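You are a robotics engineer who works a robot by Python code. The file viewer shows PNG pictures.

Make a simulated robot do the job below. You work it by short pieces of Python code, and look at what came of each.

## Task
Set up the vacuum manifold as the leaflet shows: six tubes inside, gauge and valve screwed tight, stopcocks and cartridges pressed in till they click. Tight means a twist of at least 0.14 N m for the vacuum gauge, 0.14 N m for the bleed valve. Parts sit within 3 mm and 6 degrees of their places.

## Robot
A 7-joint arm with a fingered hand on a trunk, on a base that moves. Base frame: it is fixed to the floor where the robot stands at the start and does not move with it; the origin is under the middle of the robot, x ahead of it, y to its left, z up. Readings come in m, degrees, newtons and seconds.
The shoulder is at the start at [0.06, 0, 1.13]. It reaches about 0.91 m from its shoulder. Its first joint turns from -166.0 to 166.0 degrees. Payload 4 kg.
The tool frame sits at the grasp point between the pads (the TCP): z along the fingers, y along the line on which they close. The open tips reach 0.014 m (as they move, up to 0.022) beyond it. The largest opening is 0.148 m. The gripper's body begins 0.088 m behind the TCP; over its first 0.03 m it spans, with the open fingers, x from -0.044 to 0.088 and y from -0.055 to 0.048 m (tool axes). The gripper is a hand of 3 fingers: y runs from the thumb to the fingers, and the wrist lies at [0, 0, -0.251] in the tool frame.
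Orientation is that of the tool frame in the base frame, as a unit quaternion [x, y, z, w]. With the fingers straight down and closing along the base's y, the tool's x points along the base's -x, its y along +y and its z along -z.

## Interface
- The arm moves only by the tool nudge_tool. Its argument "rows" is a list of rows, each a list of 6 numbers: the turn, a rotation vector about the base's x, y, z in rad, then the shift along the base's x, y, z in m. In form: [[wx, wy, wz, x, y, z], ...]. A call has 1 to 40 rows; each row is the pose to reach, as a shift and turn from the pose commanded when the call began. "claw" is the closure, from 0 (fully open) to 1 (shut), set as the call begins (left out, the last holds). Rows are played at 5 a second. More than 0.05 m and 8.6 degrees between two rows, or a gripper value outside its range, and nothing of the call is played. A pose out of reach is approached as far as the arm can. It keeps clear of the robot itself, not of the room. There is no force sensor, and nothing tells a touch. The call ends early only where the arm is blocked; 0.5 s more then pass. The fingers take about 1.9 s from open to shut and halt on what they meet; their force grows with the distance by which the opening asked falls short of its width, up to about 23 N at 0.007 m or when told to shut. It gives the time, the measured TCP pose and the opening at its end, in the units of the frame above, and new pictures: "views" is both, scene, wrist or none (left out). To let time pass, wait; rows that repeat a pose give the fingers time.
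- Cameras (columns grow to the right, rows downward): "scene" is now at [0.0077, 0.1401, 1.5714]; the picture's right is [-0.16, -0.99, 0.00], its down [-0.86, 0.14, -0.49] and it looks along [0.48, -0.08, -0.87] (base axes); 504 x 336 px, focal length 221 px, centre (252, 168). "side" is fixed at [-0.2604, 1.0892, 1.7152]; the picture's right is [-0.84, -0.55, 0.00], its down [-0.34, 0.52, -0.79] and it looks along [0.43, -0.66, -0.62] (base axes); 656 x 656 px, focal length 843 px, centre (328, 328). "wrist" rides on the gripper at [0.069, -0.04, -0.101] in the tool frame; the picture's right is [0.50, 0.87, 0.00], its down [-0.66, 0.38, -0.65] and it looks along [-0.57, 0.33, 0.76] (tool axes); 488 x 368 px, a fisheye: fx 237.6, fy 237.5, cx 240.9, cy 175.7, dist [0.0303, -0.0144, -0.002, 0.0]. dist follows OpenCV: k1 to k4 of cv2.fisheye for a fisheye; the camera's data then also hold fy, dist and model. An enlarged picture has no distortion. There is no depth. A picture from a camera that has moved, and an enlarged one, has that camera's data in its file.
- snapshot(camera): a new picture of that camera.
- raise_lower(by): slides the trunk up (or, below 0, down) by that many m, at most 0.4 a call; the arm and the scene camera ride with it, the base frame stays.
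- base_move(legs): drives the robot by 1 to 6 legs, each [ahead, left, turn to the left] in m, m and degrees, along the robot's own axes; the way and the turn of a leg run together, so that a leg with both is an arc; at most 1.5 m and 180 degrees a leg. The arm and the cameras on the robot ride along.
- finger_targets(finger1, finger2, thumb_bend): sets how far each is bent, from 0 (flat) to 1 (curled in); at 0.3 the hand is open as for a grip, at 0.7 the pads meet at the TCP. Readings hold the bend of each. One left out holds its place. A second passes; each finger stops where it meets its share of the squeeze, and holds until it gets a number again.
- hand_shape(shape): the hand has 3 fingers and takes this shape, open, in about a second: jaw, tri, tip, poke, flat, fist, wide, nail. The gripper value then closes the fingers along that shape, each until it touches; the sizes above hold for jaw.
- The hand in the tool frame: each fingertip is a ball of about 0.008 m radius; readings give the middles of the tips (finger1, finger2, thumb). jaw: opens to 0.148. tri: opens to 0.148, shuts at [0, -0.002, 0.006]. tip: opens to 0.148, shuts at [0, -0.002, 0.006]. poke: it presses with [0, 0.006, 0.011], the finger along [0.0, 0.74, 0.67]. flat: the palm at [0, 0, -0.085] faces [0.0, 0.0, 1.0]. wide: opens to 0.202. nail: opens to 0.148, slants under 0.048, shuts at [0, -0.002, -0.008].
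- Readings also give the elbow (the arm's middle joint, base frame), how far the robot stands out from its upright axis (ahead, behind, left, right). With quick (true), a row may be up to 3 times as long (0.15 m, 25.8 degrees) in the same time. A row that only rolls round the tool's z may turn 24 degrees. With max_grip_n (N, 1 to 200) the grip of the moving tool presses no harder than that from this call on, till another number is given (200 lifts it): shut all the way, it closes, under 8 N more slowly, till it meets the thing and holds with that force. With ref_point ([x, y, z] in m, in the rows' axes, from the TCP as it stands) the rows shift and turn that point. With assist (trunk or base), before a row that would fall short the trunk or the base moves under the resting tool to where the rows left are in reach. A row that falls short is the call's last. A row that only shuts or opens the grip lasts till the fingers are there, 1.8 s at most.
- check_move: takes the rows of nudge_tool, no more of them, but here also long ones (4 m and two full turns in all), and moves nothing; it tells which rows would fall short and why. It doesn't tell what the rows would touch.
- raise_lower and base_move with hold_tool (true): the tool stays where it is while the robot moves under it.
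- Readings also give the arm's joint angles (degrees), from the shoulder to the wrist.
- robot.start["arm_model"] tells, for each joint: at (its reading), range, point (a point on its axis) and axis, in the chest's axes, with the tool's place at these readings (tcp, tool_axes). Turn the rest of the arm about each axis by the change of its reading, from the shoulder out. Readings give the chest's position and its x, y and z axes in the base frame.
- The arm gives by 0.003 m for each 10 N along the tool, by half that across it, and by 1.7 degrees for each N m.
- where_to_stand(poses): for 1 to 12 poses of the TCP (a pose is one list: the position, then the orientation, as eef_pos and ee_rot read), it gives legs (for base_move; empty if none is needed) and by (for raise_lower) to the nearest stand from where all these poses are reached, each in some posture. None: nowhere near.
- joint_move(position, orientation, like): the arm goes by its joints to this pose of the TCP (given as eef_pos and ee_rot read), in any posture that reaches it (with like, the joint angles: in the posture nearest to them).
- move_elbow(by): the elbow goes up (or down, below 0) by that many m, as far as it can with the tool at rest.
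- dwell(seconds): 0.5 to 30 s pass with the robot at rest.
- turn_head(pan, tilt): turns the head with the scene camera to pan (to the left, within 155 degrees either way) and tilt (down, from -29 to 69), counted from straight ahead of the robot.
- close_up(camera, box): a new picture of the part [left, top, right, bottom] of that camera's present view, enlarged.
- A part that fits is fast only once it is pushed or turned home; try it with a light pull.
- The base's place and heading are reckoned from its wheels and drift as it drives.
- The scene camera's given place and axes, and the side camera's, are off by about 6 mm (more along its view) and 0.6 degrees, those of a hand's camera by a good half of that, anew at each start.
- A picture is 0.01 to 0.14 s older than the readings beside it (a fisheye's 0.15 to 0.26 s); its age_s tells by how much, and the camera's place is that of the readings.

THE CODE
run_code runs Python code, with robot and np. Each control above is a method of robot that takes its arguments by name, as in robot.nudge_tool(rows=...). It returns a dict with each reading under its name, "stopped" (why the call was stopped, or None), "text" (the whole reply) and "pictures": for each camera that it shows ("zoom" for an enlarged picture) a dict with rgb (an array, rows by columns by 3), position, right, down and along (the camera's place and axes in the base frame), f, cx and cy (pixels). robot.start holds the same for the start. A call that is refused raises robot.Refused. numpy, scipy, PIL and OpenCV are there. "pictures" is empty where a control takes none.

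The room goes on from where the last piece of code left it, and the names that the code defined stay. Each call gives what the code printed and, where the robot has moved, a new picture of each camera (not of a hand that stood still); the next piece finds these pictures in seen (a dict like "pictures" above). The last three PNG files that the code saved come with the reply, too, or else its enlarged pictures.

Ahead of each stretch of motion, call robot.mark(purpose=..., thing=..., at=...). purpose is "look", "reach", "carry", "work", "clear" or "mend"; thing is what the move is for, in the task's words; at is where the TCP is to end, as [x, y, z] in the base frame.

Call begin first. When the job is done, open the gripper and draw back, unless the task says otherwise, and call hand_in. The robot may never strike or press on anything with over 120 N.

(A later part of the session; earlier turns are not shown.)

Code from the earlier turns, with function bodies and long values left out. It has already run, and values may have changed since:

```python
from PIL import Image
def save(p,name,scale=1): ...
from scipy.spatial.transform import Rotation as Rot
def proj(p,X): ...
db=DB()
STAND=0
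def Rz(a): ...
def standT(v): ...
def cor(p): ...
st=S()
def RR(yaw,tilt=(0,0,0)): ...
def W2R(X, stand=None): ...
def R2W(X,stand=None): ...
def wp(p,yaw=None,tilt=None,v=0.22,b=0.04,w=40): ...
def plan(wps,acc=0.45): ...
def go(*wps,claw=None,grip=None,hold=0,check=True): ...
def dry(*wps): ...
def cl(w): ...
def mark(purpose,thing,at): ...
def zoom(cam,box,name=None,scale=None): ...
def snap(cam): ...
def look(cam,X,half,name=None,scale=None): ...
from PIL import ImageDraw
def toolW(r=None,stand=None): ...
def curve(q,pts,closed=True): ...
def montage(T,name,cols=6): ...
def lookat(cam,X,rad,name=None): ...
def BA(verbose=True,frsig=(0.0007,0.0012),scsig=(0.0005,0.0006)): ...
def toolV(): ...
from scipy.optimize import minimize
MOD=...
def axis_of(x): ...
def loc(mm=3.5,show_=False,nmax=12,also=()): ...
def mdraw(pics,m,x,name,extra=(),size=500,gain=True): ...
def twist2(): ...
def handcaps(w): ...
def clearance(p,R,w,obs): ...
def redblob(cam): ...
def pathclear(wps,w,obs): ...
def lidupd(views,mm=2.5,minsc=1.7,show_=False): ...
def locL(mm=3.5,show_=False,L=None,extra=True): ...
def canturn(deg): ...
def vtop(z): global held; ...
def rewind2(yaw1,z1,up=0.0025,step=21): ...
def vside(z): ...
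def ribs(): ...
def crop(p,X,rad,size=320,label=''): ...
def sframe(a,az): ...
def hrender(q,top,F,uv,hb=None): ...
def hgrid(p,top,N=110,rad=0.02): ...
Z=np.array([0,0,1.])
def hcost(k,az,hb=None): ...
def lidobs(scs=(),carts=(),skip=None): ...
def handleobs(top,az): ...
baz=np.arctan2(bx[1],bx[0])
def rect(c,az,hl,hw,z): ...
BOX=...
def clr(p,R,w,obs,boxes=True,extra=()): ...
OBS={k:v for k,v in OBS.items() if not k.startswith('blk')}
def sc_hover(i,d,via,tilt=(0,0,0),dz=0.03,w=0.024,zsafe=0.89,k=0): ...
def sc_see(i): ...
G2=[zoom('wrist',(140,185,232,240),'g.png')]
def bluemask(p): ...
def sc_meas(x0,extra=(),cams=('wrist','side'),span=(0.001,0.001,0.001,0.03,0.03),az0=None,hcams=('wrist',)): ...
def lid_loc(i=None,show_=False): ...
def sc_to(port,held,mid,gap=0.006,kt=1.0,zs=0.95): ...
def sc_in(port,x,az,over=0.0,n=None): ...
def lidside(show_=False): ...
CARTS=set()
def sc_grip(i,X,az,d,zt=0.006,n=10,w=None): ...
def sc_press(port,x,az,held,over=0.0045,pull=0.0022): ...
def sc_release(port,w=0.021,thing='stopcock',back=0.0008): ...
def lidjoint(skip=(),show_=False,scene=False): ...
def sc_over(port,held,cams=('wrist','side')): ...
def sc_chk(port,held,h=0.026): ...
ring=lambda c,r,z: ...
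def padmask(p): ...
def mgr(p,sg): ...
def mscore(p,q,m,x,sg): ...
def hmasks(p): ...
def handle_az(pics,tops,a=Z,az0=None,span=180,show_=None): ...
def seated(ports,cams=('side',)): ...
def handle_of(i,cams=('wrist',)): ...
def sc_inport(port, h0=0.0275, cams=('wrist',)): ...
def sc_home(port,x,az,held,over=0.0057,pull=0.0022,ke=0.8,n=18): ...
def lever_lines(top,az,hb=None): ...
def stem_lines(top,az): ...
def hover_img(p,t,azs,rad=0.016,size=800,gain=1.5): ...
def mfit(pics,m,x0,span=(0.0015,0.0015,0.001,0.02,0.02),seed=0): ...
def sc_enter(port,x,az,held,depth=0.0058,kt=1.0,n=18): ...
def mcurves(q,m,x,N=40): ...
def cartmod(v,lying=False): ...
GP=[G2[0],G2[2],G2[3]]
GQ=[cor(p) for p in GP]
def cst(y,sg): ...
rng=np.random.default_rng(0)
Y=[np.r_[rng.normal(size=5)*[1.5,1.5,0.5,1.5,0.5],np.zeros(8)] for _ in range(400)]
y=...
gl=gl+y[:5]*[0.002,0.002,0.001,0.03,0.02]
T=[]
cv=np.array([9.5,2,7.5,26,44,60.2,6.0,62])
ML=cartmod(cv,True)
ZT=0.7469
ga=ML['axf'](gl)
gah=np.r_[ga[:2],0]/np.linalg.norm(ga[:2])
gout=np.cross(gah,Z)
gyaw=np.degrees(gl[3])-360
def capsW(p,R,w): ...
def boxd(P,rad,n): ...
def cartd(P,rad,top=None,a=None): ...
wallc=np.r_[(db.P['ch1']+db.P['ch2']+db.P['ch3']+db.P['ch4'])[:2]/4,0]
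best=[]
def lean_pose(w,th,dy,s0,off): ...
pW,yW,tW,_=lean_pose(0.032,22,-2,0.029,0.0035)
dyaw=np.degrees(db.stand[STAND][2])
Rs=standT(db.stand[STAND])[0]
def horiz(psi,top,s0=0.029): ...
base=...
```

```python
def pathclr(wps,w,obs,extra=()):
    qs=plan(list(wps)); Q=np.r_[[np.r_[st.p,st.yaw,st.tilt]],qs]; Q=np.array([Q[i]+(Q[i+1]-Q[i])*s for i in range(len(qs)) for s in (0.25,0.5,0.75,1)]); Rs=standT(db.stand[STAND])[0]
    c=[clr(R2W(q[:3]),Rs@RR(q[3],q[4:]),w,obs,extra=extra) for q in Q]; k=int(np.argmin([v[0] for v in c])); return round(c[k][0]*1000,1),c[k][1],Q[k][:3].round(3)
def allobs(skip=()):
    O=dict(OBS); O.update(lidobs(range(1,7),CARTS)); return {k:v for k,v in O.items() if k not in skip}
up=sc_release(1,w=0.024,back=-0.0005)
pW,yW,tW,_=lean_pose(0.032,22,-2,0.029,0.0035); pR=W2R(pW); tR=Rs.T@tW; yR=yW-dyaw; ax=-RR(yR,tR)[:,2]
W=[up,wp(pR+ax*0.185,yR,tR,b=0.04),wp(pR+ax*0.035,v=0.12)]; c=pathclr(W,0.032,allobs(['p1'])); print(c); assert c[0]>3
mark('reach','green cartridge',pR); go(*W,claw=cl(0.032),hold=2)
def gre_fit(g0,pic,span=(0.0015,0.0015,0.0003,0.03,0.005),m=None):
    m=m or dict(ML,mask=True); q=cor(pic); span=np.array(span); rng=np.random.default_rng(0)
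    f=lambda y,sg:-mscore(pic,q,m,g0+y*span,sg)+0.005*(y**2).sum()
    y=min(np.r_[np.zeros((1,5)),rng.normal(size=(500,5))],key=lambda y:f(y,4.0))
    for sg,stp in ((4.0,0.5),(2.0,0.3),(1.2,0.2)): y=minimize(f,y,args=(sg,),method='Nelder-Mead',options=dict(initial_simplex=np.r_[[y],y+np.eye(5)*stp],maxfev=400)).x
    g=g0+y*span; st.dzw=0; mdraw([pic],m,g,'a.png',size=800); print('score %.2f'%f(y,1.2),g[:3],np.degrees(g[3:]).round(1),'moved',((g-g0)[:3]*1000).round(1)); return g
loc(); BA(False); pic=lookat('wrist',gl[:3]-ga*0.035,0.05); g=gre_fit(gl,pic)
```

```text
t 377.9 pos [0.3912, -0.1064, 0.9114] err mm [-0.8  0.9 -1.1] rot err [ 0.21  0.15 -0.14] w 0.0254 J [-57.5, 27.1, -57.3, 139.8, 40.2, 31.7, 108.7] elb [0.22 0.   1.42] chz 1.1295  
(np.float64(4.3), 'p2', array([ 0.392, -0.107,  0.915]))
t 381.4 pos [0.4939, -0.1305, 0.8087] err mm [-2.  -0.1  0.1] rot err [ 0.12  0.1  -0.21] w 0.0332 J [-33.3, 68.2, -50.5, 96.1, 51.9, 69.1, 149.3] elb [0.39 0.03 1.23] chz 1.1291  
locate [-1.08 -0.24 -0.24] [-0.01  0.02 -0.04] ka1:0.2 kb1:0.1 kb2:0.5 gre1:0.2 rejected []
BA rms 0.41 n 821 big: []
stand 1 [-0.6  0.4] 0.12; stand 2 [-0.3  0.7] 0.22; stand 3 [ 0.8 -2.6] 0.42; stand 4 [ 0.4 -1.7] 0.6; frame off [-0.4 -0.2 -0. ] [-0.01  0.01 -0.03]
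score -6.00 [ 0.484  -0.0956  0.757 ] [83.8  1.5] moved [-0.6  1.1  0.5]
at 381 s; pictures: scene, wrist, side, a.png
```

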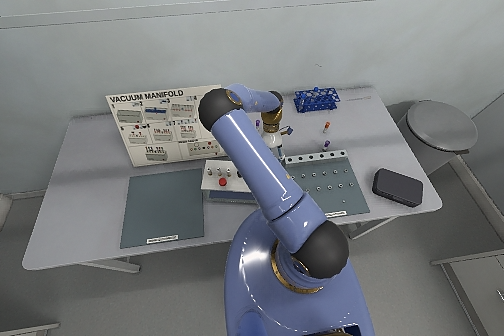

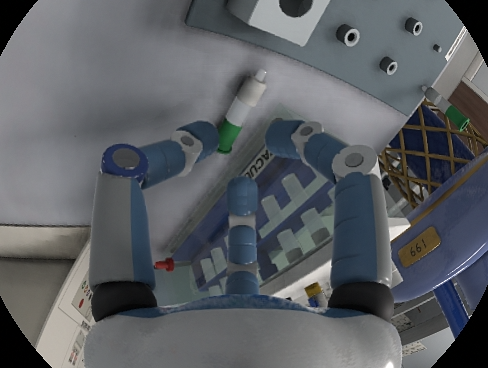

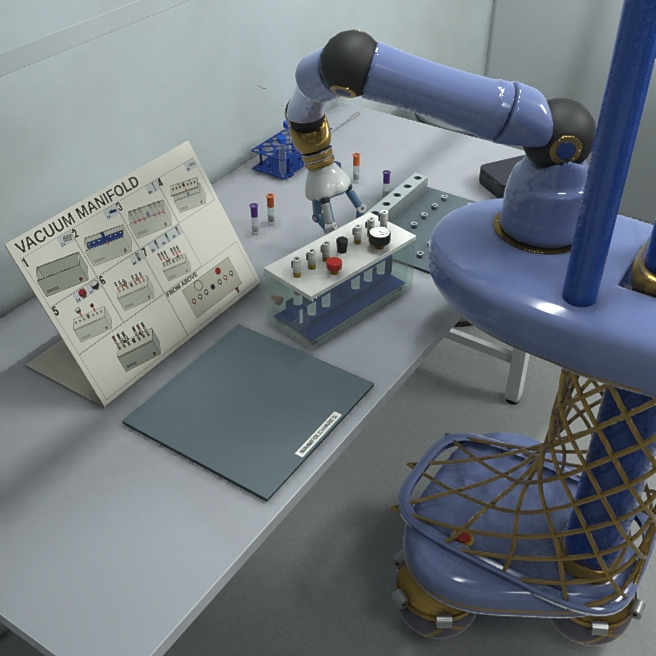

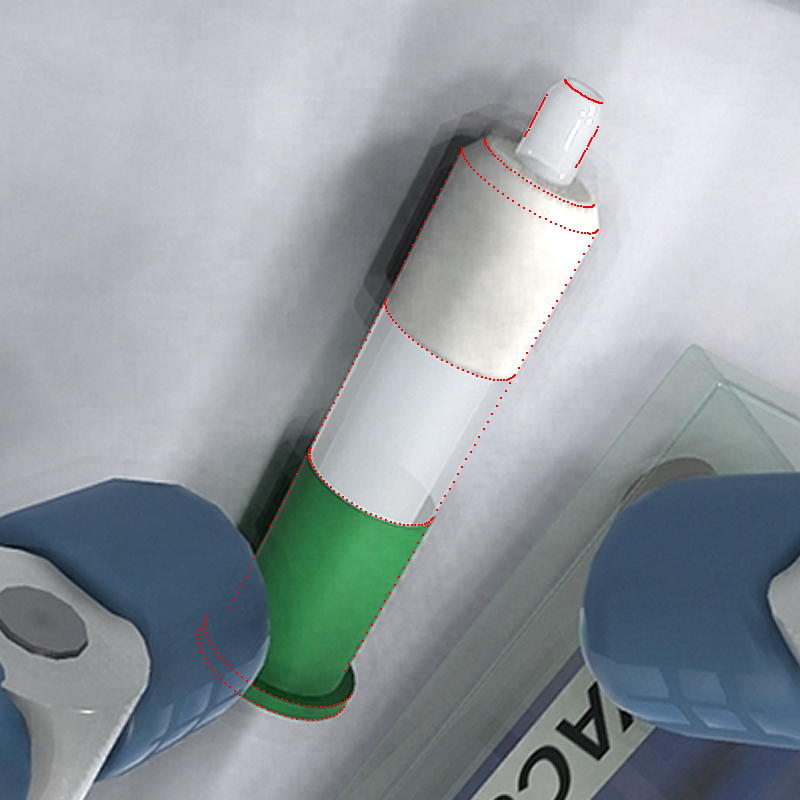

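```python
o,Rt=toolV(); e=Rs.T@(pW+Rs@ax*0.035-o); print('off',(e*1000).round(1))
pn=pR+e*np.array([0.8,1,1]); go(wp(pn+ax*0.012,v=0.05,b=0.004),wp(pn,v=0.025),hold=1)
o,Rt=toolW(); P_,rad=capsW(o,Rt,0.033); print('wall %.1f cart %.1f table %.1f'%(boxd(P_,rad,'chamber')*1000,cartd(P_,rad)*1000,((P_[:,2]-rad).min()-ZT)*1000)); zoom('wrist',(175,85,315,215),'w.png')
go(wp(st.p-[0,0,0.0015],v=0.002),claw=1.0,grip=3,hold=5); print(st.r['fingertips'])
loc(); pic=zoom('wrist',(175,85,315,215)); g=gre_fit(gl,pic,span=(0.002,0.001,0.0005,0.05,0.01)); o,Rt=toolV(); print('axis in tool',(Rt.T@(g[:3]-ML['axf'](g)*0.029-o)*1000).round(1),(Rt.T@ML['axf'](g)).round(3))
```

```text
off [ 0.4 -0.6 -0.3]
t 383.0 pos [0.482, -0.1294, 0.7761] err mm [-1.2  0.1  0.3] rot err [ 0.18 -0.14 -0.23] w 0.0332 J [-32.7, 70.8, -47.8, 97.4, 54.4, 65.2, 147.9] elb [0.39 0.03 1.22] chz 1.1291  
wall 3.2 cart 0.9 table -0.2
t 385.7 pos [0.4821, -0.1299, 0.7766] err mm [-1.1 -0.4  2.3] rot err [ 0.02 -0.13 -0.2 ] w 0.0005 J [-32.7, 70.8, -47.8, 97.4, 54.3, 65.2, 147.9] elb [0.39 0.03 1.22] chz 1.1291  
[[0.0058, 0.0061, 0.006], [-0.0077, 0.0061, 0.0061], [0.0001, -0.008, 0.0063]]
locate [-0.9   0.08  0.15] [-0.01 -0.03  0.  ] ka1:0.4 kb1:0.7 kb2:0.3 rejected []
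score -3.89 [ 0.4845 -0.0966  0.7573] [82.6  1.3] moved [-0.1  0.1  0.9]
axis in tool [-0.1 -3.8 19.5] [-0.999  0.024 -0.027]
at 386 s; pictures: scene, wrist, side, w.png, a.png
```

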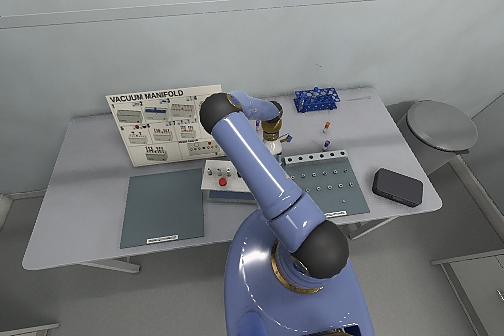

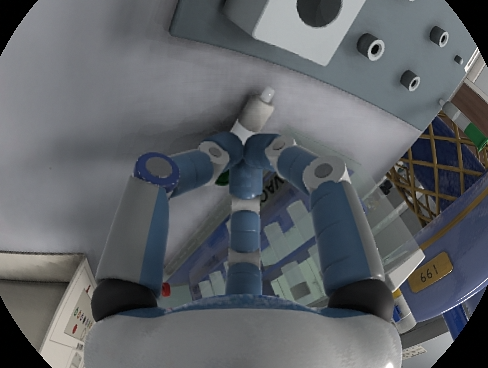

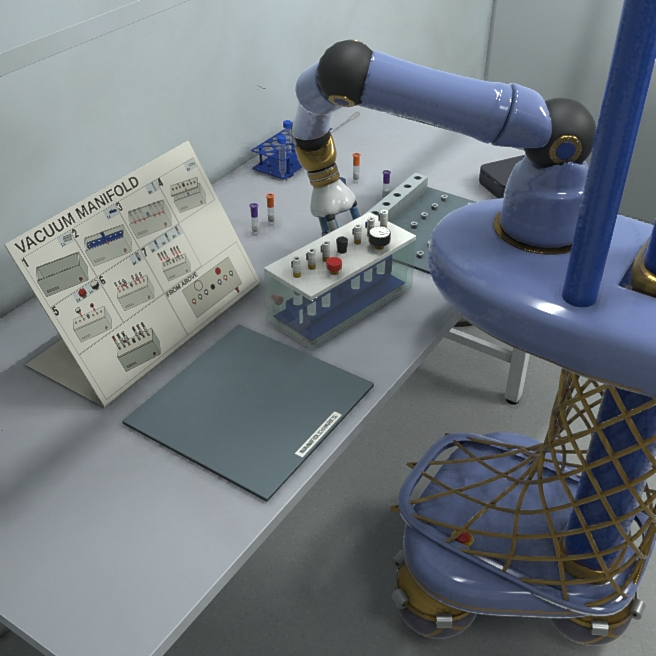

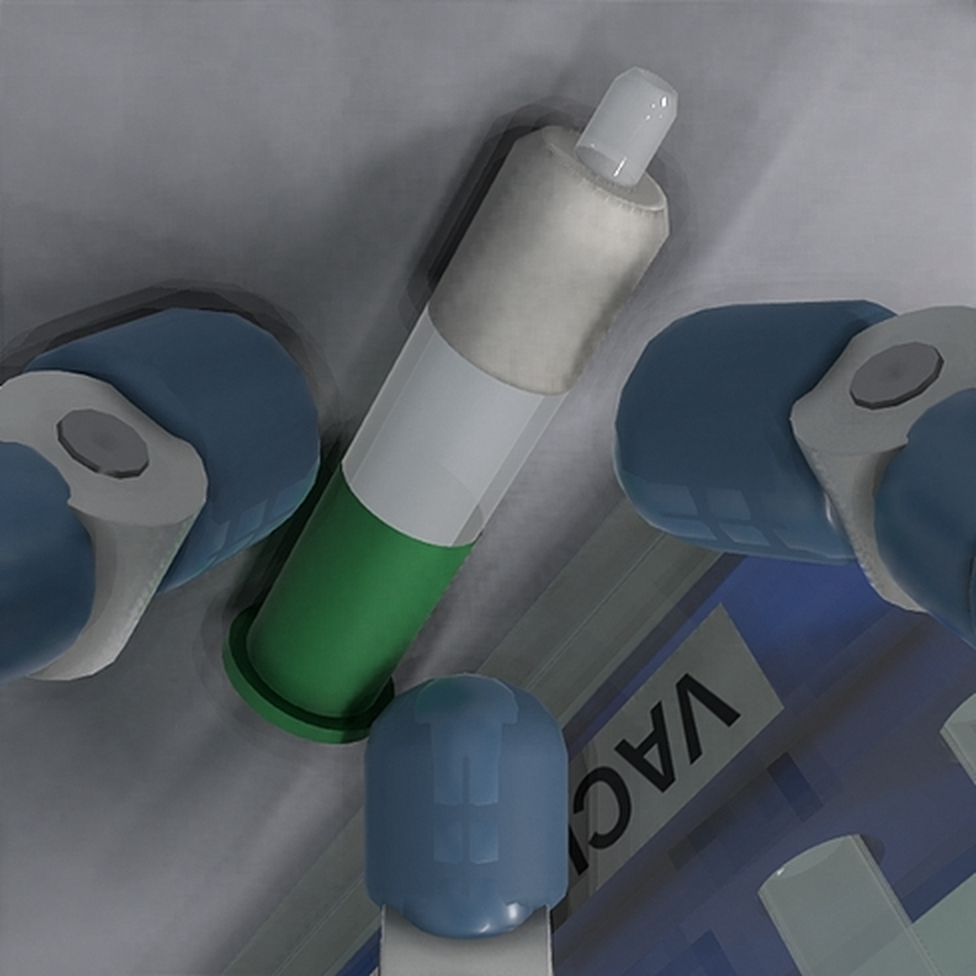

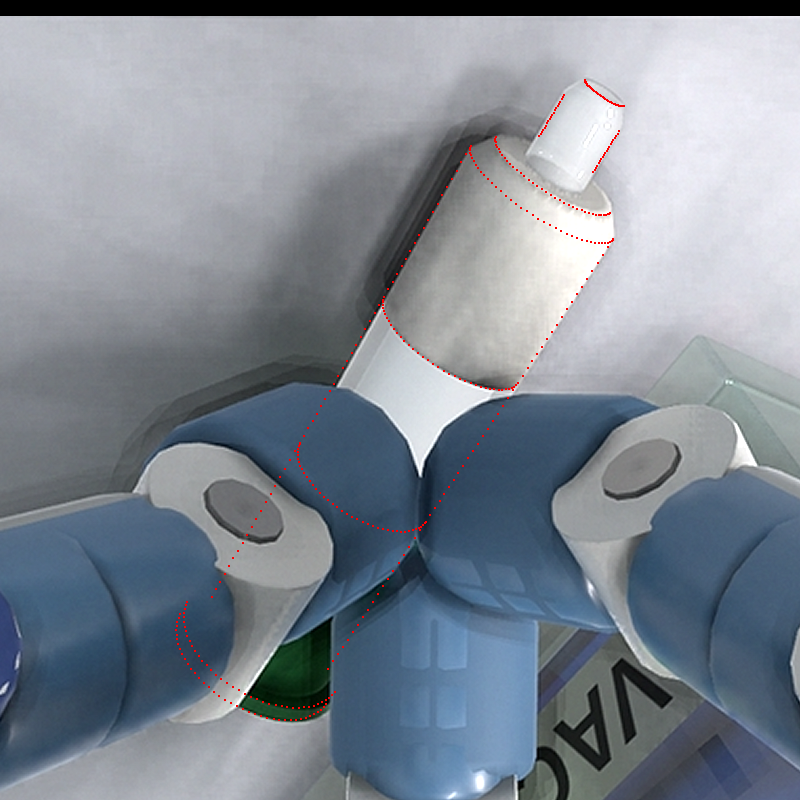

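```python
a=snap('wrist'); save(a,'w.png',1.6)
b=look('side',gl[:3]-ga*0.03,110,'s.png',1.3)
c=look('scene',gl[:3]-ga*0.03,70,'c.png',1.8)
print(st.r['fingertips'],st.r['eef_pos'],st.p, st.r.get('joint_angles') or [k for k in st.r.keys()])
```

```text
[[0.0058, 0.0061, 0.006], [-0.0077, 0.0061, 0.0061], [0.0001, -0.008, 0.0063]] [0.4821, -0.1299, 0.7766] [ 0.4832 -0.1295  0.7743] ['stopped', 'text', 't', 'eef_pos', 'ee_rot', 'width', 'shape', 'bend', 'fingertips', 'joint angles', 'elbow', "joints allow a turn about the tool's z of", 'trunk travel left (down, up)', 'robot x, y, heading', 'stands out', 'chest position', 'chest axes', 'head pan, tilt', 'pictures']
at 386 s; pictures: w.png, s.png, c.png
```

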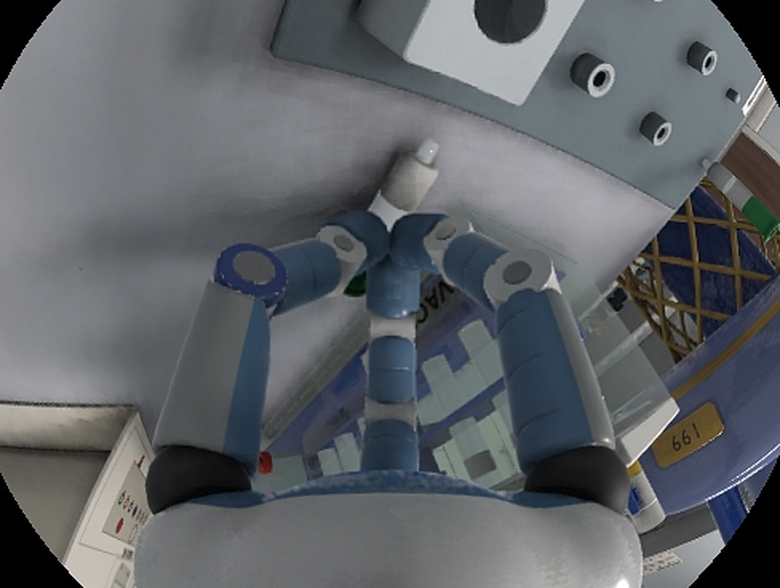

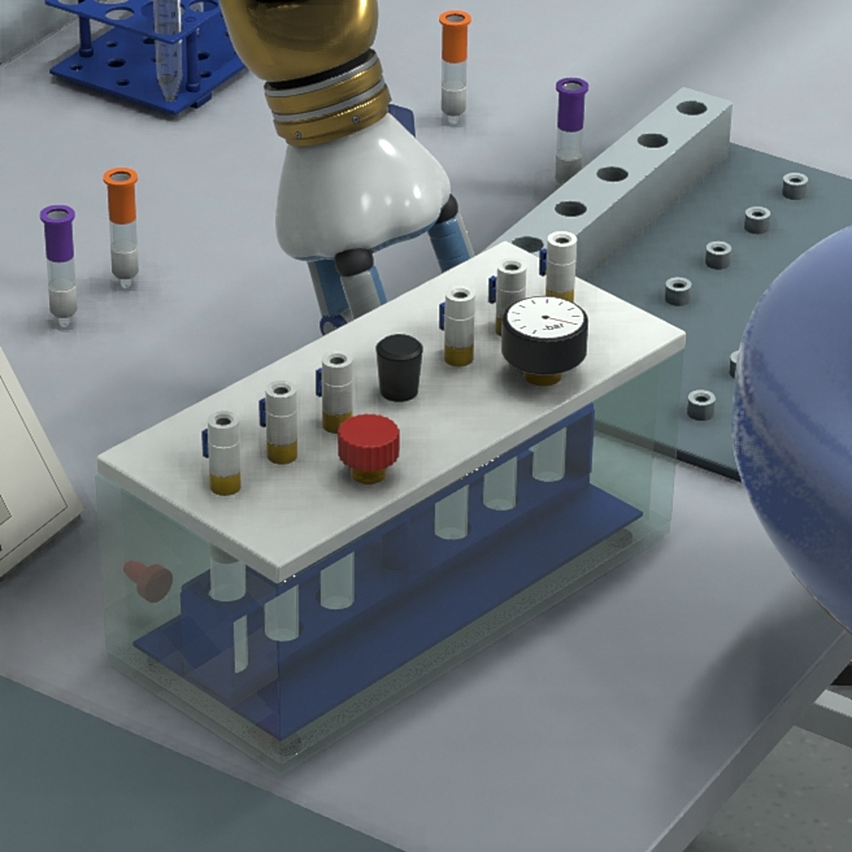

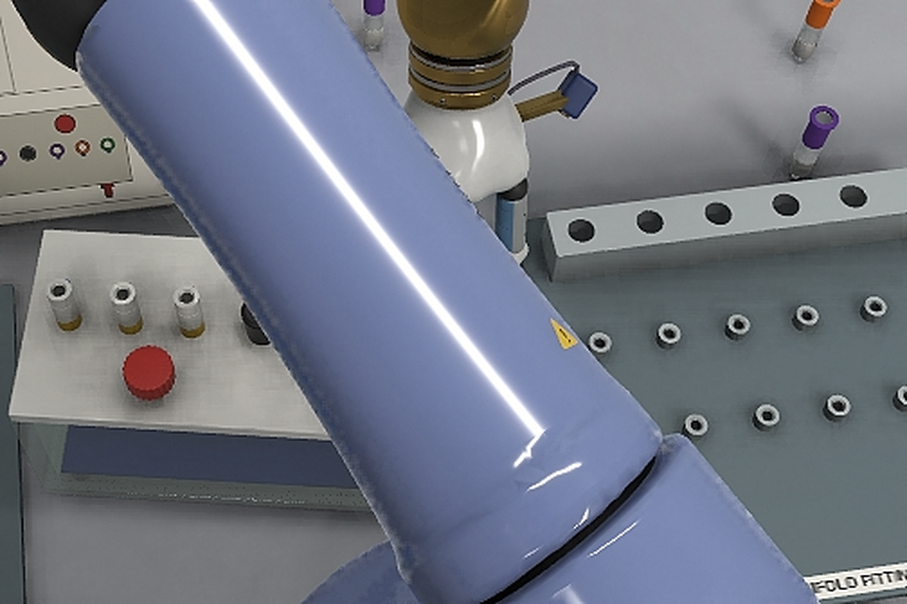

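```python
rows_=[]
for F,S,r,p,R in st.log:
    ft=np.array(r['fingertips']); 
    for i in range(3):
        rows_.append((r['shape'],i,r['bend'][i],np.hypot(ft[i,0],ft[i,1]),ft[i,2],r['width']))
print(set(x[0] for x in rows_))
import collections
D=collections.defaultdict(list)
for s,i,b,rr,z,w in rows_: D[(s,i==2,round(b,2))].append((rr,z,w))
for k in sorted(D): a=np.array(D[k]); print(k,len(a),(np.median(a,0)*1000).round(1),(a.std(0)*1000).round(1))
for F,S,r,p,R in st.log[-4:]: print(r['fingertips'],r['bend'],r['width'],r['eef_pos'],p)
```

```text
{'jaw'}
('jaw', False, 0.55) 1 [35.   5.3 54.4] [0. 0. 0.]
('jaw', False, 0.56) 15 [33.6  5.8 51.3] [0.5 0.5 1.1]
('jaw', False, 0.57) 6 [32.3  6.1 50. ] [0.3 0.2 0.2]
('jaw', False, 0.6) 23 [26.3  5.6 36.4] [0.4 0.5 1.4]
('jaw', False, 0.61) 38 [25.4  5.4 35.5] [0.7 0.6 1.1]
('jaw', False, 0.62) 28 [23.1  5.7 29.3] [0.9 0.6 3.1]
('jaw', False, 0.63) 25 [21.4  5.9 27.1] [0.8 0.5 1.5]
('jaw', False, 0.64) 57 [19.2  6.  21.4] [0.9 0.5 1.7]
('jaw', False, 0.65) 23 [17.6  6.1 20.7] [0.7 0.8 1.2]
('jaw', False, 0.66) 10 [15.6  5.2 10.9] [0.3 0.7 3.8]
('jaw', False, 0.67) 51 [13.7  5.4 12. ] [0.8 0.8 2.5]
('jaw', False, 0.68) 48 [12.4  5.2 11.3] [0.7 0.7 1.6]
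('jaw', False, 0.69) 27 [11.1  4.9 10.9] [0.7 0.5 2.4]
('jaw', False, 0.7) 8 [ 9.7  4.2 11.1] [0.7 0.7 4. ]
('jaw', False, 0.71) 2 [ 9.1  2.9 11.4] [0.6 0.1 0.7]
('jaw', True, 0.55) 1 [35.2  4.7 54.4] [0. 0. 0.]
('jaw', True, 0.56) 8 [33.7  6.  51.3] [0.7 0.4 0.7]
('jaw', True, 0.57) 2 [33.5  6.2 49.6] [0.  0.  0.2]
('jaw', True, 0.6) 26 [25.7  5.5 36.2] [1.2 0.8 1.2]
('jaw', True, 0.61) 9 [23.9  5.9 34.6] [0.7 0.6 0.8]
('jaw', True, 0.62) 9 [22.2  6.1 28.6] [0.7 0.2 0.6]
('jaw', True, 0.63) 18 [21.   6.  25.8] [1.1 0.7 1.3]
('jaw', True, 0.64) 26 [18.1  6.  20.8] [0.8 0.6 1.9]
('jaw', True, 0.65) 18 [16.7  5.8 19.4] [1.1 0.7 1.7]
('jaw', True, 0.66) 3 [13.1  5.6 11.3] [1.1 0.9 1.7]
('jaw', True, 0.67) 49 [12.3  5.2 11.3] [1.  0.7 1.2]
('jaw', True, 0.68) 11 [10.4  5.2 10.2] [0.8 0.7 0.8]
('jaw', True, 0.7) 1 [8.  6.3 0.5] [0. 0. 0.]
[[0.0167, 0.0105, 0.0048], [-0.0166, 0.0098, 0.0056], [-0.0003, -0.0196, 0.0046]] [0.64, 0.64, 0.63] 0.0254 [0.3912, -0.1064, 0.9114] [ 0.392  -0.1073  0.9125]
[[0.0209, 0.0118, 0.0064], [-0.0212, 0.0119, 0.006], [-0.0002, -0.0241, 0.0059]] [0.62, 0.61, 0.61] 0.0332 [0.4939, -0.1305, 0.8087] [ 0.4959 -0.1304  0.8086]
[[0.0209, 0.0118, 0.0064], [-0.0212, 0.0119, 0.006], [-0.0002, -0.0241, 0.0059]] [0.62, 0.61, 0.61] 0.0332 [0.482, -0.1294, 0.7761] [ 0.4832 -0.1295  0.7758]
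[[0.0058, 0.0061, 0.006], [-0.0077, 0.0061, 0.0061], [0.0001, -0.008, 0.0063]] [0.7, 0.69, 0.7] 0.0005 [0.4821, -0.1299, 0.7766] [ 0.4832 -0.1295  0.7743]
at 386 s; pictures: none, as the robot has not moved
```

```python
p=zoom('wrist',(175,90,315,210)); q=cor(p); o,Rt=toolV(); ow,Rw=toolW(); print(o,ow,(Rt.T@(ow-o)*1000).round(1), np.degrees(Rot.from_matrix(Rt.T@Rw).as_rotvec()).round(2)); print(db.cam['wrist'])
im=Image.fromarray(p['rgb']); s=2; im=im.resize((im.width*s,im.height*s),Image.BICUBIC); im=Image.fromarray(np.clip(np.array(im)*1.5,0,255).astype(np.uint8)); d=ImageDraw.Draw(im)
def ball(C,r,col):
    v=C-q['position']; v/=np.linalg.norm(v); e1=np.cross(v,[0,0,1.]); e1/=np.linalg.norm(e1); e2=np.cross(v,e1)
    for u,w in proj(q,np.array([C+r*(np.cos(t)*e1+np.sin(t)*e2) for t in np.linspace(0,2*np.pi,50)])): d.ellipse([u*s-1,w*s-1,u*s+1,w*s+1],fill=col)
for t in st.r['fingertips']: ball(o+Rt@np.array(t),0.008,(255,0,0))
for az in (30,150,-90): ball(o+Rt@np.array([0.009*np.cos(np.radians(az)),0.009*np.sin(np.radians(az)),0.011]),0.0097,(0,255,0))
for c in mcurves(q,ML,gl):
    for u,w in c[0]: d.ellipse([u*s-1,w*s-1,u*s+1,w*s+1],fill=(0,255,255))
im.save('w.png'); print(im.size)
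```

```text
[ 0.4845 -0.1257  0.7761] [ 0.4838 -0.1266  0.7766] [ 0.9  0.7 -0.2] [0.12 0.05 0.09]
[-0.0002  0.0005 -0.0047  0.0022 -0.0041 -0.0001]
(976, 976)
at 386 s; pictures: w.png
```

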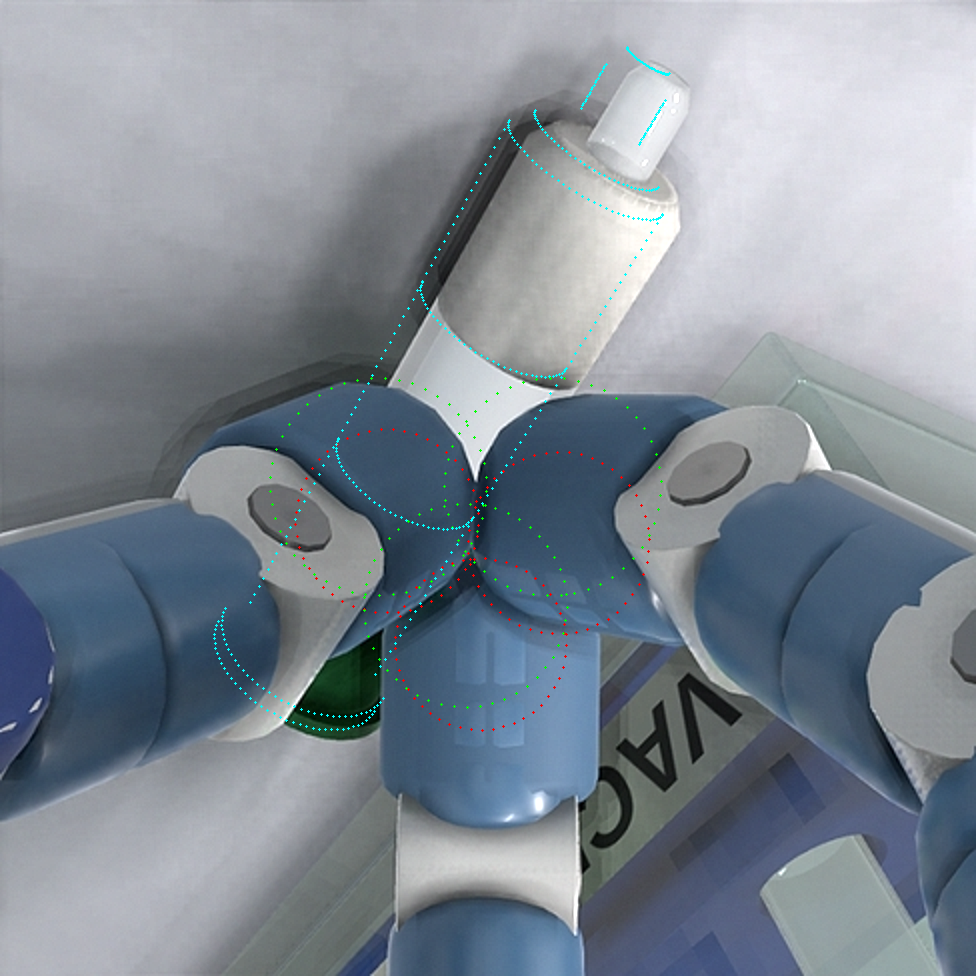

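```python
p=zoom('wrist',(185,70,315,200))
g1=gre_fit(gl,p,span=(0.002,0.002,0.0003,0.04,0.005))
g2=gre_fit(g1,p,span=(0.002,0.002,0.004,0.04,0.04))
o,Rt=toolV()
for g in (g1,g2):
    a=ML['axf'](g); print(a,(Rt.T@(g[:3]-a*0.031-o)*1000).round(1),(Rt.T@a).round(3))
```

```text
score -3.86 [ 0.4847 -0.0959  0.7571] [81.6  1.8] moved [0.1 0.8 0.6]
score -3.94 [ 0.4845 -0.0963  0.7574] [82.3  1.6] moved [-0.3 -0.4  0.3]
[0.1454 0.9889 0.0321] [ 1.2 -3.7 20.1] [-0.999  0.012 -0.041]
[0.1344 0.9905 0.0282] [ 1.6 -3.6 19.7] [-0.999  0.021 -0.034]
at 386 s; pictures: a.png
```

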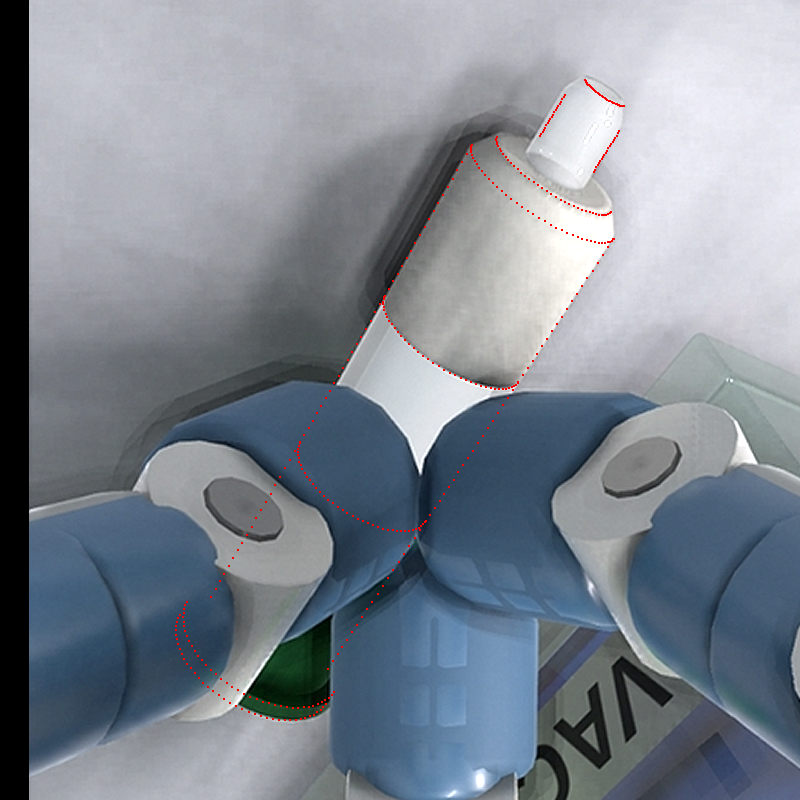

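```python
gl=np.r_[(g1[:2]+g2[:2])/2,0.7567,np.radians(82.0),np.radians(1.85)]; ga=ML['axf'](gl); gah=np.r_[ga[:2],0]/np.linalg.norm(ga[:2]); gout=np.array([gah[1],-gah[0],0])
print(gyaw,dyaw,ZT,st.yaw,np.degrees(st.tilt)); gyaw=np.degrees(gl[3])-360
def tipsT(w): rt=w/2+0.008; return np.array([[rt*np.cos(np.radians(a)),rt*np.sin(np.radians(a)),0.006] for a in (30,150,-90)])
def lean2(w,th,dy,s0,gap=0.001,dz=0.0):
    tl=gah*np.radians(th); R=RR(gyaw+dy,tl); C=gl[:3]-ga*s0; T=tipsT(w)@R.T
    p=C+gout*(0.0155+gap)-T[2]; p[2]=ZT+0.008+dz-T[2,2]; P_,rad=capsW(p,R,w); B=p+T
    return p,gyaw+dy,tl,dict(wall=round(boxd(P_,rad,'chamber')*1000,1),block=round(boxd(P_,rad,'block')*1000,1),h=((B[:,2]-ZT)*1000).round(1),cart=[round(cartd(B[i:i+1],np.array([0.008]))*1000,1) for i in range(3)],s=((gl[:3]-B)@ga*1000).round(1))
for th in (14,16,18,20,22):
    for s0 in (0.031,0.036):
        print(th,s0,lean2(0.027,th,0,s0)[3])
```

```text
-276.15213235857277 0.5795826454809092 0.7469 -278.7317150040537 [ 2.5789 21.8483  0.    ]
14 0.031 {'wall': np.float64(-4.2), 'block': np.float64(31.9), 'h': array([15.8, 15.8,  8. ]), 'cart': [np.float64(1.1), np.float64(0.6), np.float64(1.0)], 's': array([49.4, 12.2, 31. ])}
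14 0.036 {'wall': np.float64(-3.8), 'block': np.float64(29.3), 'h': array([15.8, 15.8,  8. ]), 'cart': [np.float64(1.2), np.float64(0.7), np.float64(1.0)], 's': array([54.4, 17.2, 36. ])}
16 0.031 {'wall': np.float64(-2.3), 'block': np.float64(31.2), 'h': array([16.9, 16.9,  8. ]), 'cart': [np.float64(1.4), np.float64(0.8), np.float64(1.0)], 's': array([49.3, 12.1, 31. ])}
16 0.036 {'wall': np.float64(-1.9), 'block': np.float64(28.4), 'h': array([16.9, 16.9,  8. ]), 'cart': [np.float64(1.5), np.float64(0.9), np.float64(1.0)], 's': array([54.3, 17.1, 36. ])}
18 0.031 {'wall': np.float64(-1.2), 'block': np.float64(30.5), 'h': array([18., 18.,  8.]), 'cart': [np.float64(1.7), np.float64(1.1), np.float64(1.0)], 's': array([49.3, 12.1, 31. ])}
18 0.036 {'wall': np.float64(-0.9), 'block': np.float64(27.5), 'h': array([18., 18.,  8.]), 'cart': [np.float64(1.8), np.float64(1.1), np.float64(1.0)], 's': array([54.3, 17.1, 36. ])}
20 0.031 {'wall': np.float64(-0.6), 'block': np.float64(29.8), 'h': array([19., 19.,  8.]), 'cart': [np.float64(2.0), np.float64(1.3), np.float64(1.0)], 's': array([49.3, 12.1, 31. ])}
20 0.036 {'wall': np.float64(-0.3), 'block': np.float64(26.7), 'h': array([19., 19.,  8.]), 'cart': [np.float64(2.1), np.float64(1.4), np.float64(1.0)], 's': array([54.3, 17.1, 36. ])}
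22 0.031 {'wall': np.float64(-0.0), 'block': np.float64(29.1), 'h': array([20.1, 20.1,  8. ]), 'cart': [np.float64(2.4), np.float64(1.6), np.float64(1.0)], 's': array([49.2, 12. , 31. ])}
22 0.036 {'wall': np.float64(0.4), 'block': np.float64(25.9), 'h': array([20.1, 20.1,  8. ]), 'cart': [np.float64(2.5), np.float64(1.7), np.float64(1.0)], 's': array([54.2, 17. , 36. ])}
at 386 s; pictures: none, as the robot has not moved
```

```python
pt,yw,tl,info=lean2(0.028,22,0,0.034,gap=0.0025); print(pt,info); Rs,ts=standT(db.stand[STAND])
pr=W2R(pt); print(pr-st.p, yw-dyaw-st.yaw)
mark('mend','green cartridge',pr)
go(wp(st.p+[0.0005,0,0.005],v=0.03))
go(wp(np.r_[pr[:2]+gout[:2]*0.002,st.p[2]+0.004],yw-dyaw,Rs.T@tl,v=0.03),claw=cl(0.028),grip=200,hold=2)
print(st.r['fingertips'],st.r['eef_pos'],st.p)
loc(); p=zoom('wrist',(175,60,325,210)); g3=gre_fit(gl,p,span=(0.003,0.002,0.0003,0.05,0.003))
```

```text
[ 0.4797 -0.1297  0.7687] {'wall': np.float64(1.0), 'block': np.float64(26.5), 'h': array([20.4, 20.4,  8. ]), 'cart': [np.float64(2.1), np.float64(1.2), np.float64(2.5)], 's': array([52.7, 14.6, 34. ])}
[-0.0052 -0.0035 -0.0056] 0.1521323585727714
t 386.6 pos [0.4842, -0.1282, 0.7794] err mm [0.5 1.3 0.1] rot err [ 0.02 -0.13 -0.2 ] w 0.0001 J [-32.8, 70.4, -48.0, 97.4, 54.0, 65.5, 148.1] elb [0.39 0.03 1.22] chz 1.1291  
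t 387.5 pos [0.4783, -0.1311, 0.7834] err mm [-1.7  2.2  0.1] rot err [ 0.18 -0.02 -0.22] w 0.029 J [-32.3, 69.5, -48.0, 98.7, 54.1, 65.3, 146.5] elb [0.39 0.02 1.22] chz 1.1291  
[[0.0187, 0.0111, 0.0057], [-0.0189, 0.0109, 0.004], [-0.0002, -0.0217, 0.0062]] [0.4783, -0.1311, 0.7834] [ 0.48   -0.1333  0.7833]
locate [-0.97 -1.67 -1.19] [ 0.05  0.01 -0.04] ka1:0.5 kb1:0.6 kb2:0.5 rejected []
score -6.10 [ 0.4782 -0.0968  0.757 ] [84.9  1.8] moved [-6.4 -0.7  0.3]
at 388 s; pictures: scene, wrist, side, a.png
```

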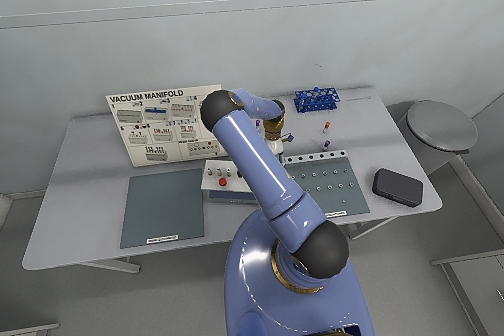

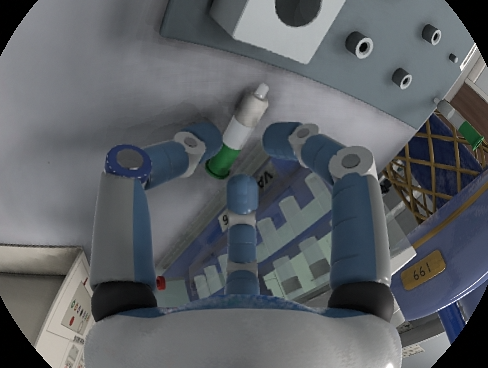

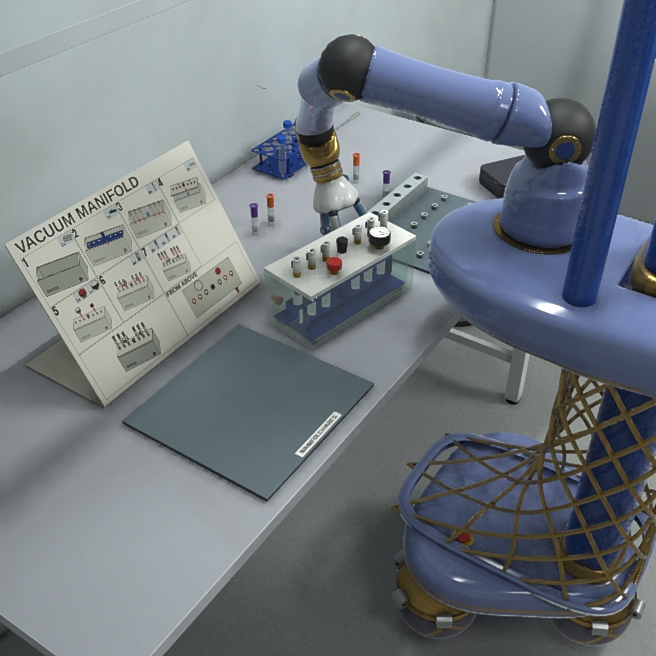

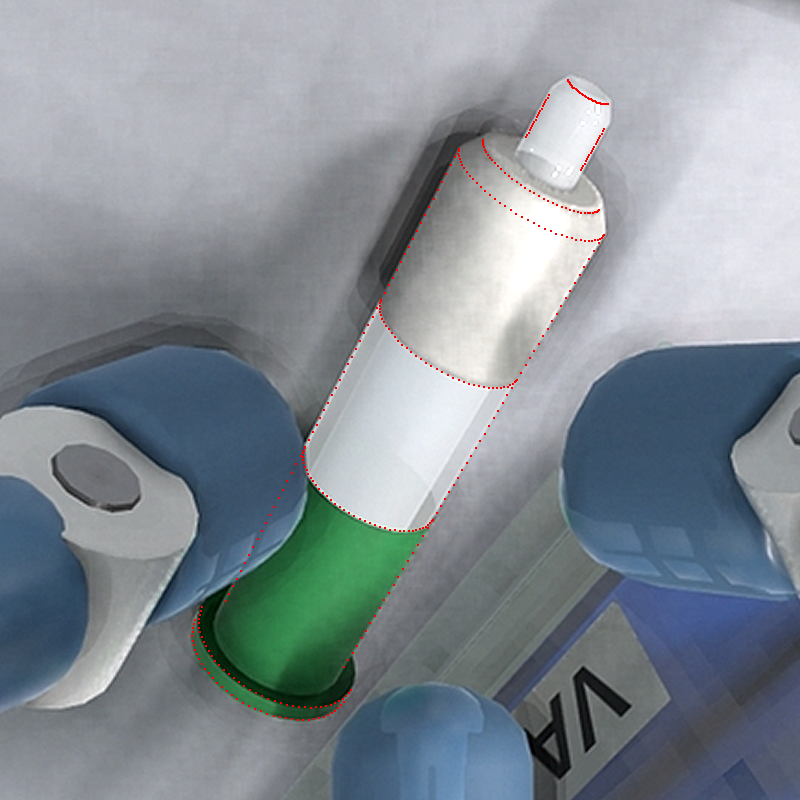

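```python
p=zoom('wrist',(175,60,325,210)); g4=gre_fit(g3,p,span=(0.002,0.002,0.0003,0.03,0.003))
p=zoom('wrist',(170,70,390,290)); q=cor(p); o,Rt=toolV()
im=Image.fromarray(np.clip(p['rgb']*1.4,0,255).astype(np.uint8)); s=2; im=im.resize((im.width*s,im.height*s),Image.BICUBIC); d=ImageDraw.Draw(im)
c,az,hl,hw,z=BOX['chamber']; U=Rz(az)[:,0]; N=-Rz(az)[:,1]; print(U,N)
def line(A,B,col):
    for u,w in proj(q,np.linspace(A,B,60)): d.ellipse([u*s-1,w*s-1,u*s+1,w*s+1],fill=col)
K=c-U*hl+N*hw+[0,0,ZT]
line(K,K+U*0.12,(255,0,0)); line(K,K-N*0.06,(255,0,0)); line(K,K+[0,0,0.07],(255,0,0))
im.save('w.png')
print(robot.snapshot(camera='side')['t'] if False else '')
```

```text
score -6.19 [ 0.4783 -0.097   0.7571] [85.   1.8] moved [ 0.1 -0.1  0.1]
[0.2147 0.9767 0.    ] [ 0.9767 -0.2147 -0.    ]
at 388 s; pictures: a.png, w.png
```

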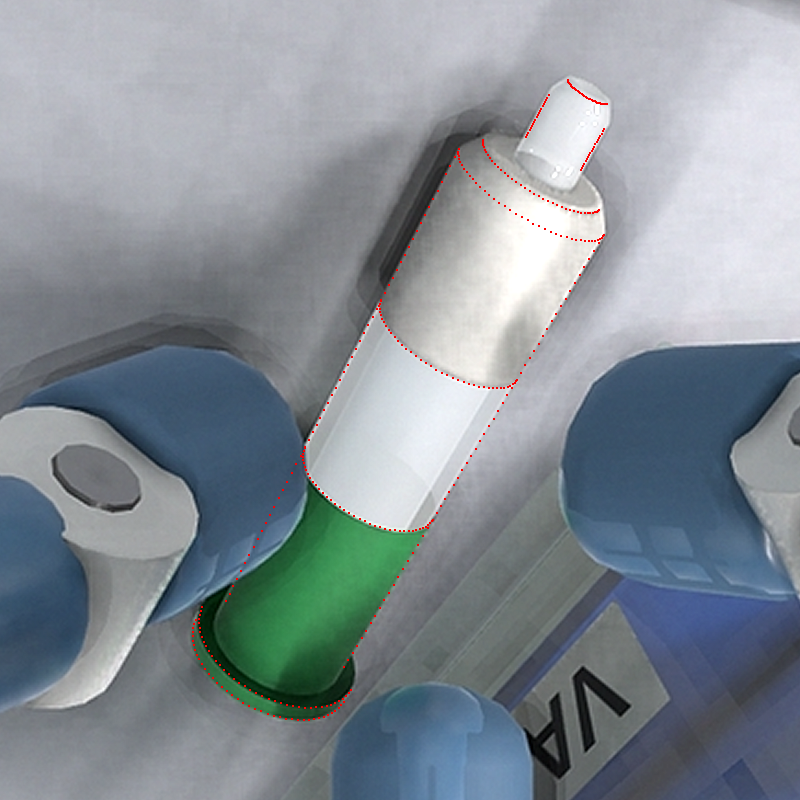

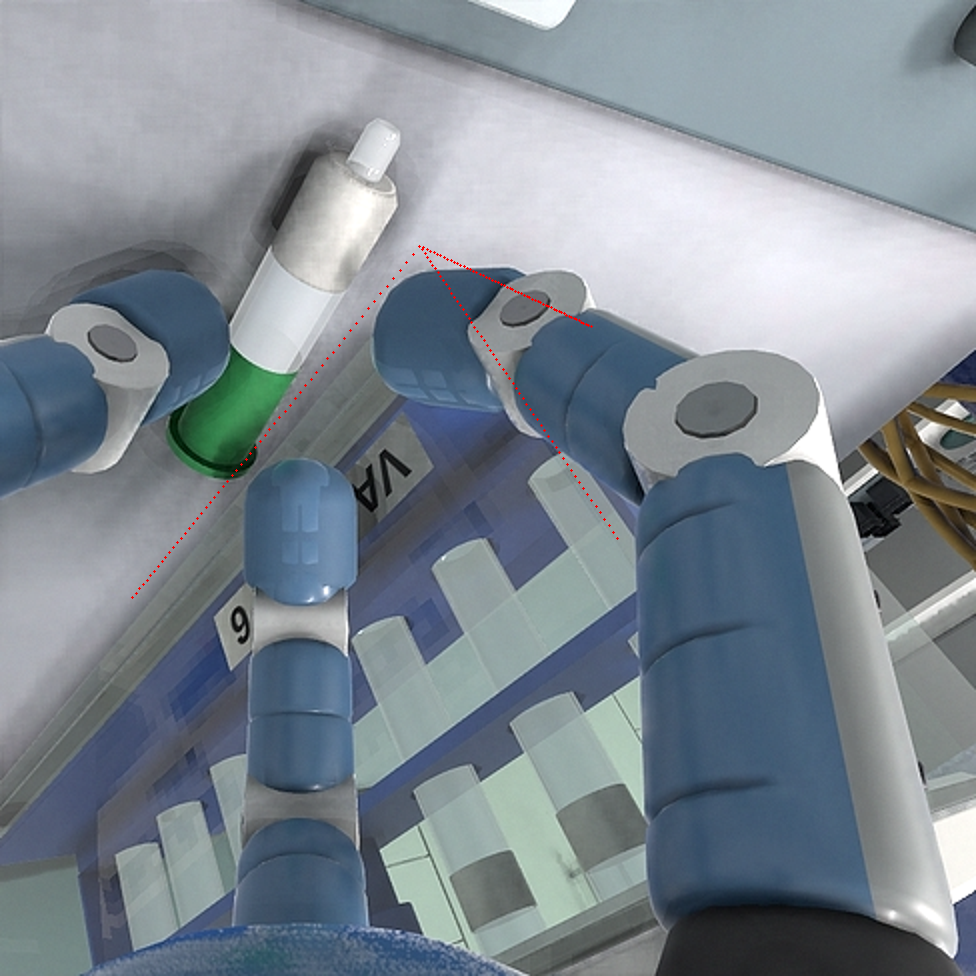

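```python
def ray(u,v): 
    r=q['along']+q['right']*(u/2-q['cx'])/q['f']+q['down']*(v/2-q['cy'])/q['f']; return r/np.linalg.norm(r)
for nm,i,pts in (('f2 far',1,[(300,460),(245,530),(357,530)]),('f1',0,[(373,330),(450,268),(400,283),(400,392)]),('th',2,[(229,330),(175,270),(212,288),(205,385)])):
    C=o+Rt@np.array(st.r['fingertips'][i])
    for u,v in pts:
        r=ray(u,v); t=(C-q['position'])@r; Pn=q['position']+r*t; print(nm,(u,v),round(np.linalg.norm(Pn-C)*1000,1),(Rt.T@(Pn-C)/np.linalg.norm(Pn-C)).round(2))
gl=g4.copy(); gl[2]=0.7568; ga=ML['axf'](gl); gah=np.r_[ga[:2],0]/np.linalg.norm(ga[:2]); gout=np.array([gah[1],-gah[0],0]); gyaw=np.degrees(gl[3])-360
for th in (20,22,24,26):
    for dy in (-4,0):
        print(th,dy,lean2(0.027,th,dy,0.039,gap=0.003)[3])
```

```text
f2 far (300, 460) 8.9 [ 0.66 -0.37  0.65]
f2 far (245, 530) 10.3 [-0.64 -0.71 -0.29]
f2 far (357, 530) 10.8 [ 0.31  0.91 -0.28]
f1 (373, 330) 8.3 [-0.22 -0.94  0.26]
f1 (450, 268) 12.9 [ 0.89 -0.2   0.4 ]
f1 (400, 283) 10.8 [ 0.52 -0.7   0.48]
f1 (400, 392) 7.3 [-0.88 -0.03 -0.47]
th (229, 330) 8.4 [0.68 0.69 0.24]
th (175, 270) 11.8 [ 0.76 -0.45  0.46]
th (212, 288) 10.6 [0.88 0.07 0.46]
th (205, 385) 7.0 [-0.31  0.85 -0.42]
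20 -4 {'wall': np.float64(-1.8), 'block': np.float64(27.7), 'h': array([19.4, 18.6,  8. ]), 'cart': [np.float64(1.6), np.float64(-1.5), np.float64(3.0)], 's': array([55. , 17.9, 39. ])}
20 0 {'wall': np.float64(-3.4), 'block': np.float64(23.8), 'h': array([19., 19.,  8.]), 'cart': [np.float64(0.6), np.float64(-0.2), np.float64(3.0)], 's': array([57.3, 20.1, 39. ])}
22 -4 {'wall': np.float64(-1.2), 'block': np.float64(26.9), 'h': array([20.5, 19.6,  8. ]), 'cart': [np.float64(2.1), np.float64(-1.1), np.float64(3.0)], 's': array([55. , 17.9, 39. ])}
22 0 {'wall': np.float64(-2.8), 'block': np.float64(22.9), 'h': array([20.1, 20.1,  8. ]), 'cart': [np.float64(1.0), np.float64(0.2), np.float64(3.0)], 's': array([57.3, 20. , 39. ])}
24 -4 {'wall': np.float64(-0.6), 'block': np.float64(26.1), 'h': array([21.6, 20.6,  8. ]), 'cart': [np.float64(2.5), np.float64(-0.7), np.float64(3.0)], 's': array([54.9, 17.8, 39. ])}
24 0 {'wall': np.float64(-2.1), 'block': np.float64(22.1), 'h': array([21.1, 21.1,  8. ]), 'cart': [np.float64(1.5), np.float64(0.6), np.float64(3.0)], 's': array([57.2, 20. , 39. ])}
26 -4 {'wall': np.float64(0.1), 'block': np.float64(25.3), 'h': array([22.7, 21.5,  8. ]), 'cart': [np.float64(3.0), np.float64(-0.2), np.float64(3.0)], 's': array([54.9, 17.8, 39. ])}
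26 0 {'wall': np.float64(-1.4), 'block': np.float64(21.4), 'h': array([22.1, 22.1,  8. ]), 'cart': [np.float64(2.0), np.float64(1.1), np.float64(3.0)], 's': array([57.2, 20. , 39. ])}
at 388 s; pictures: none, as the robot has not moved
```

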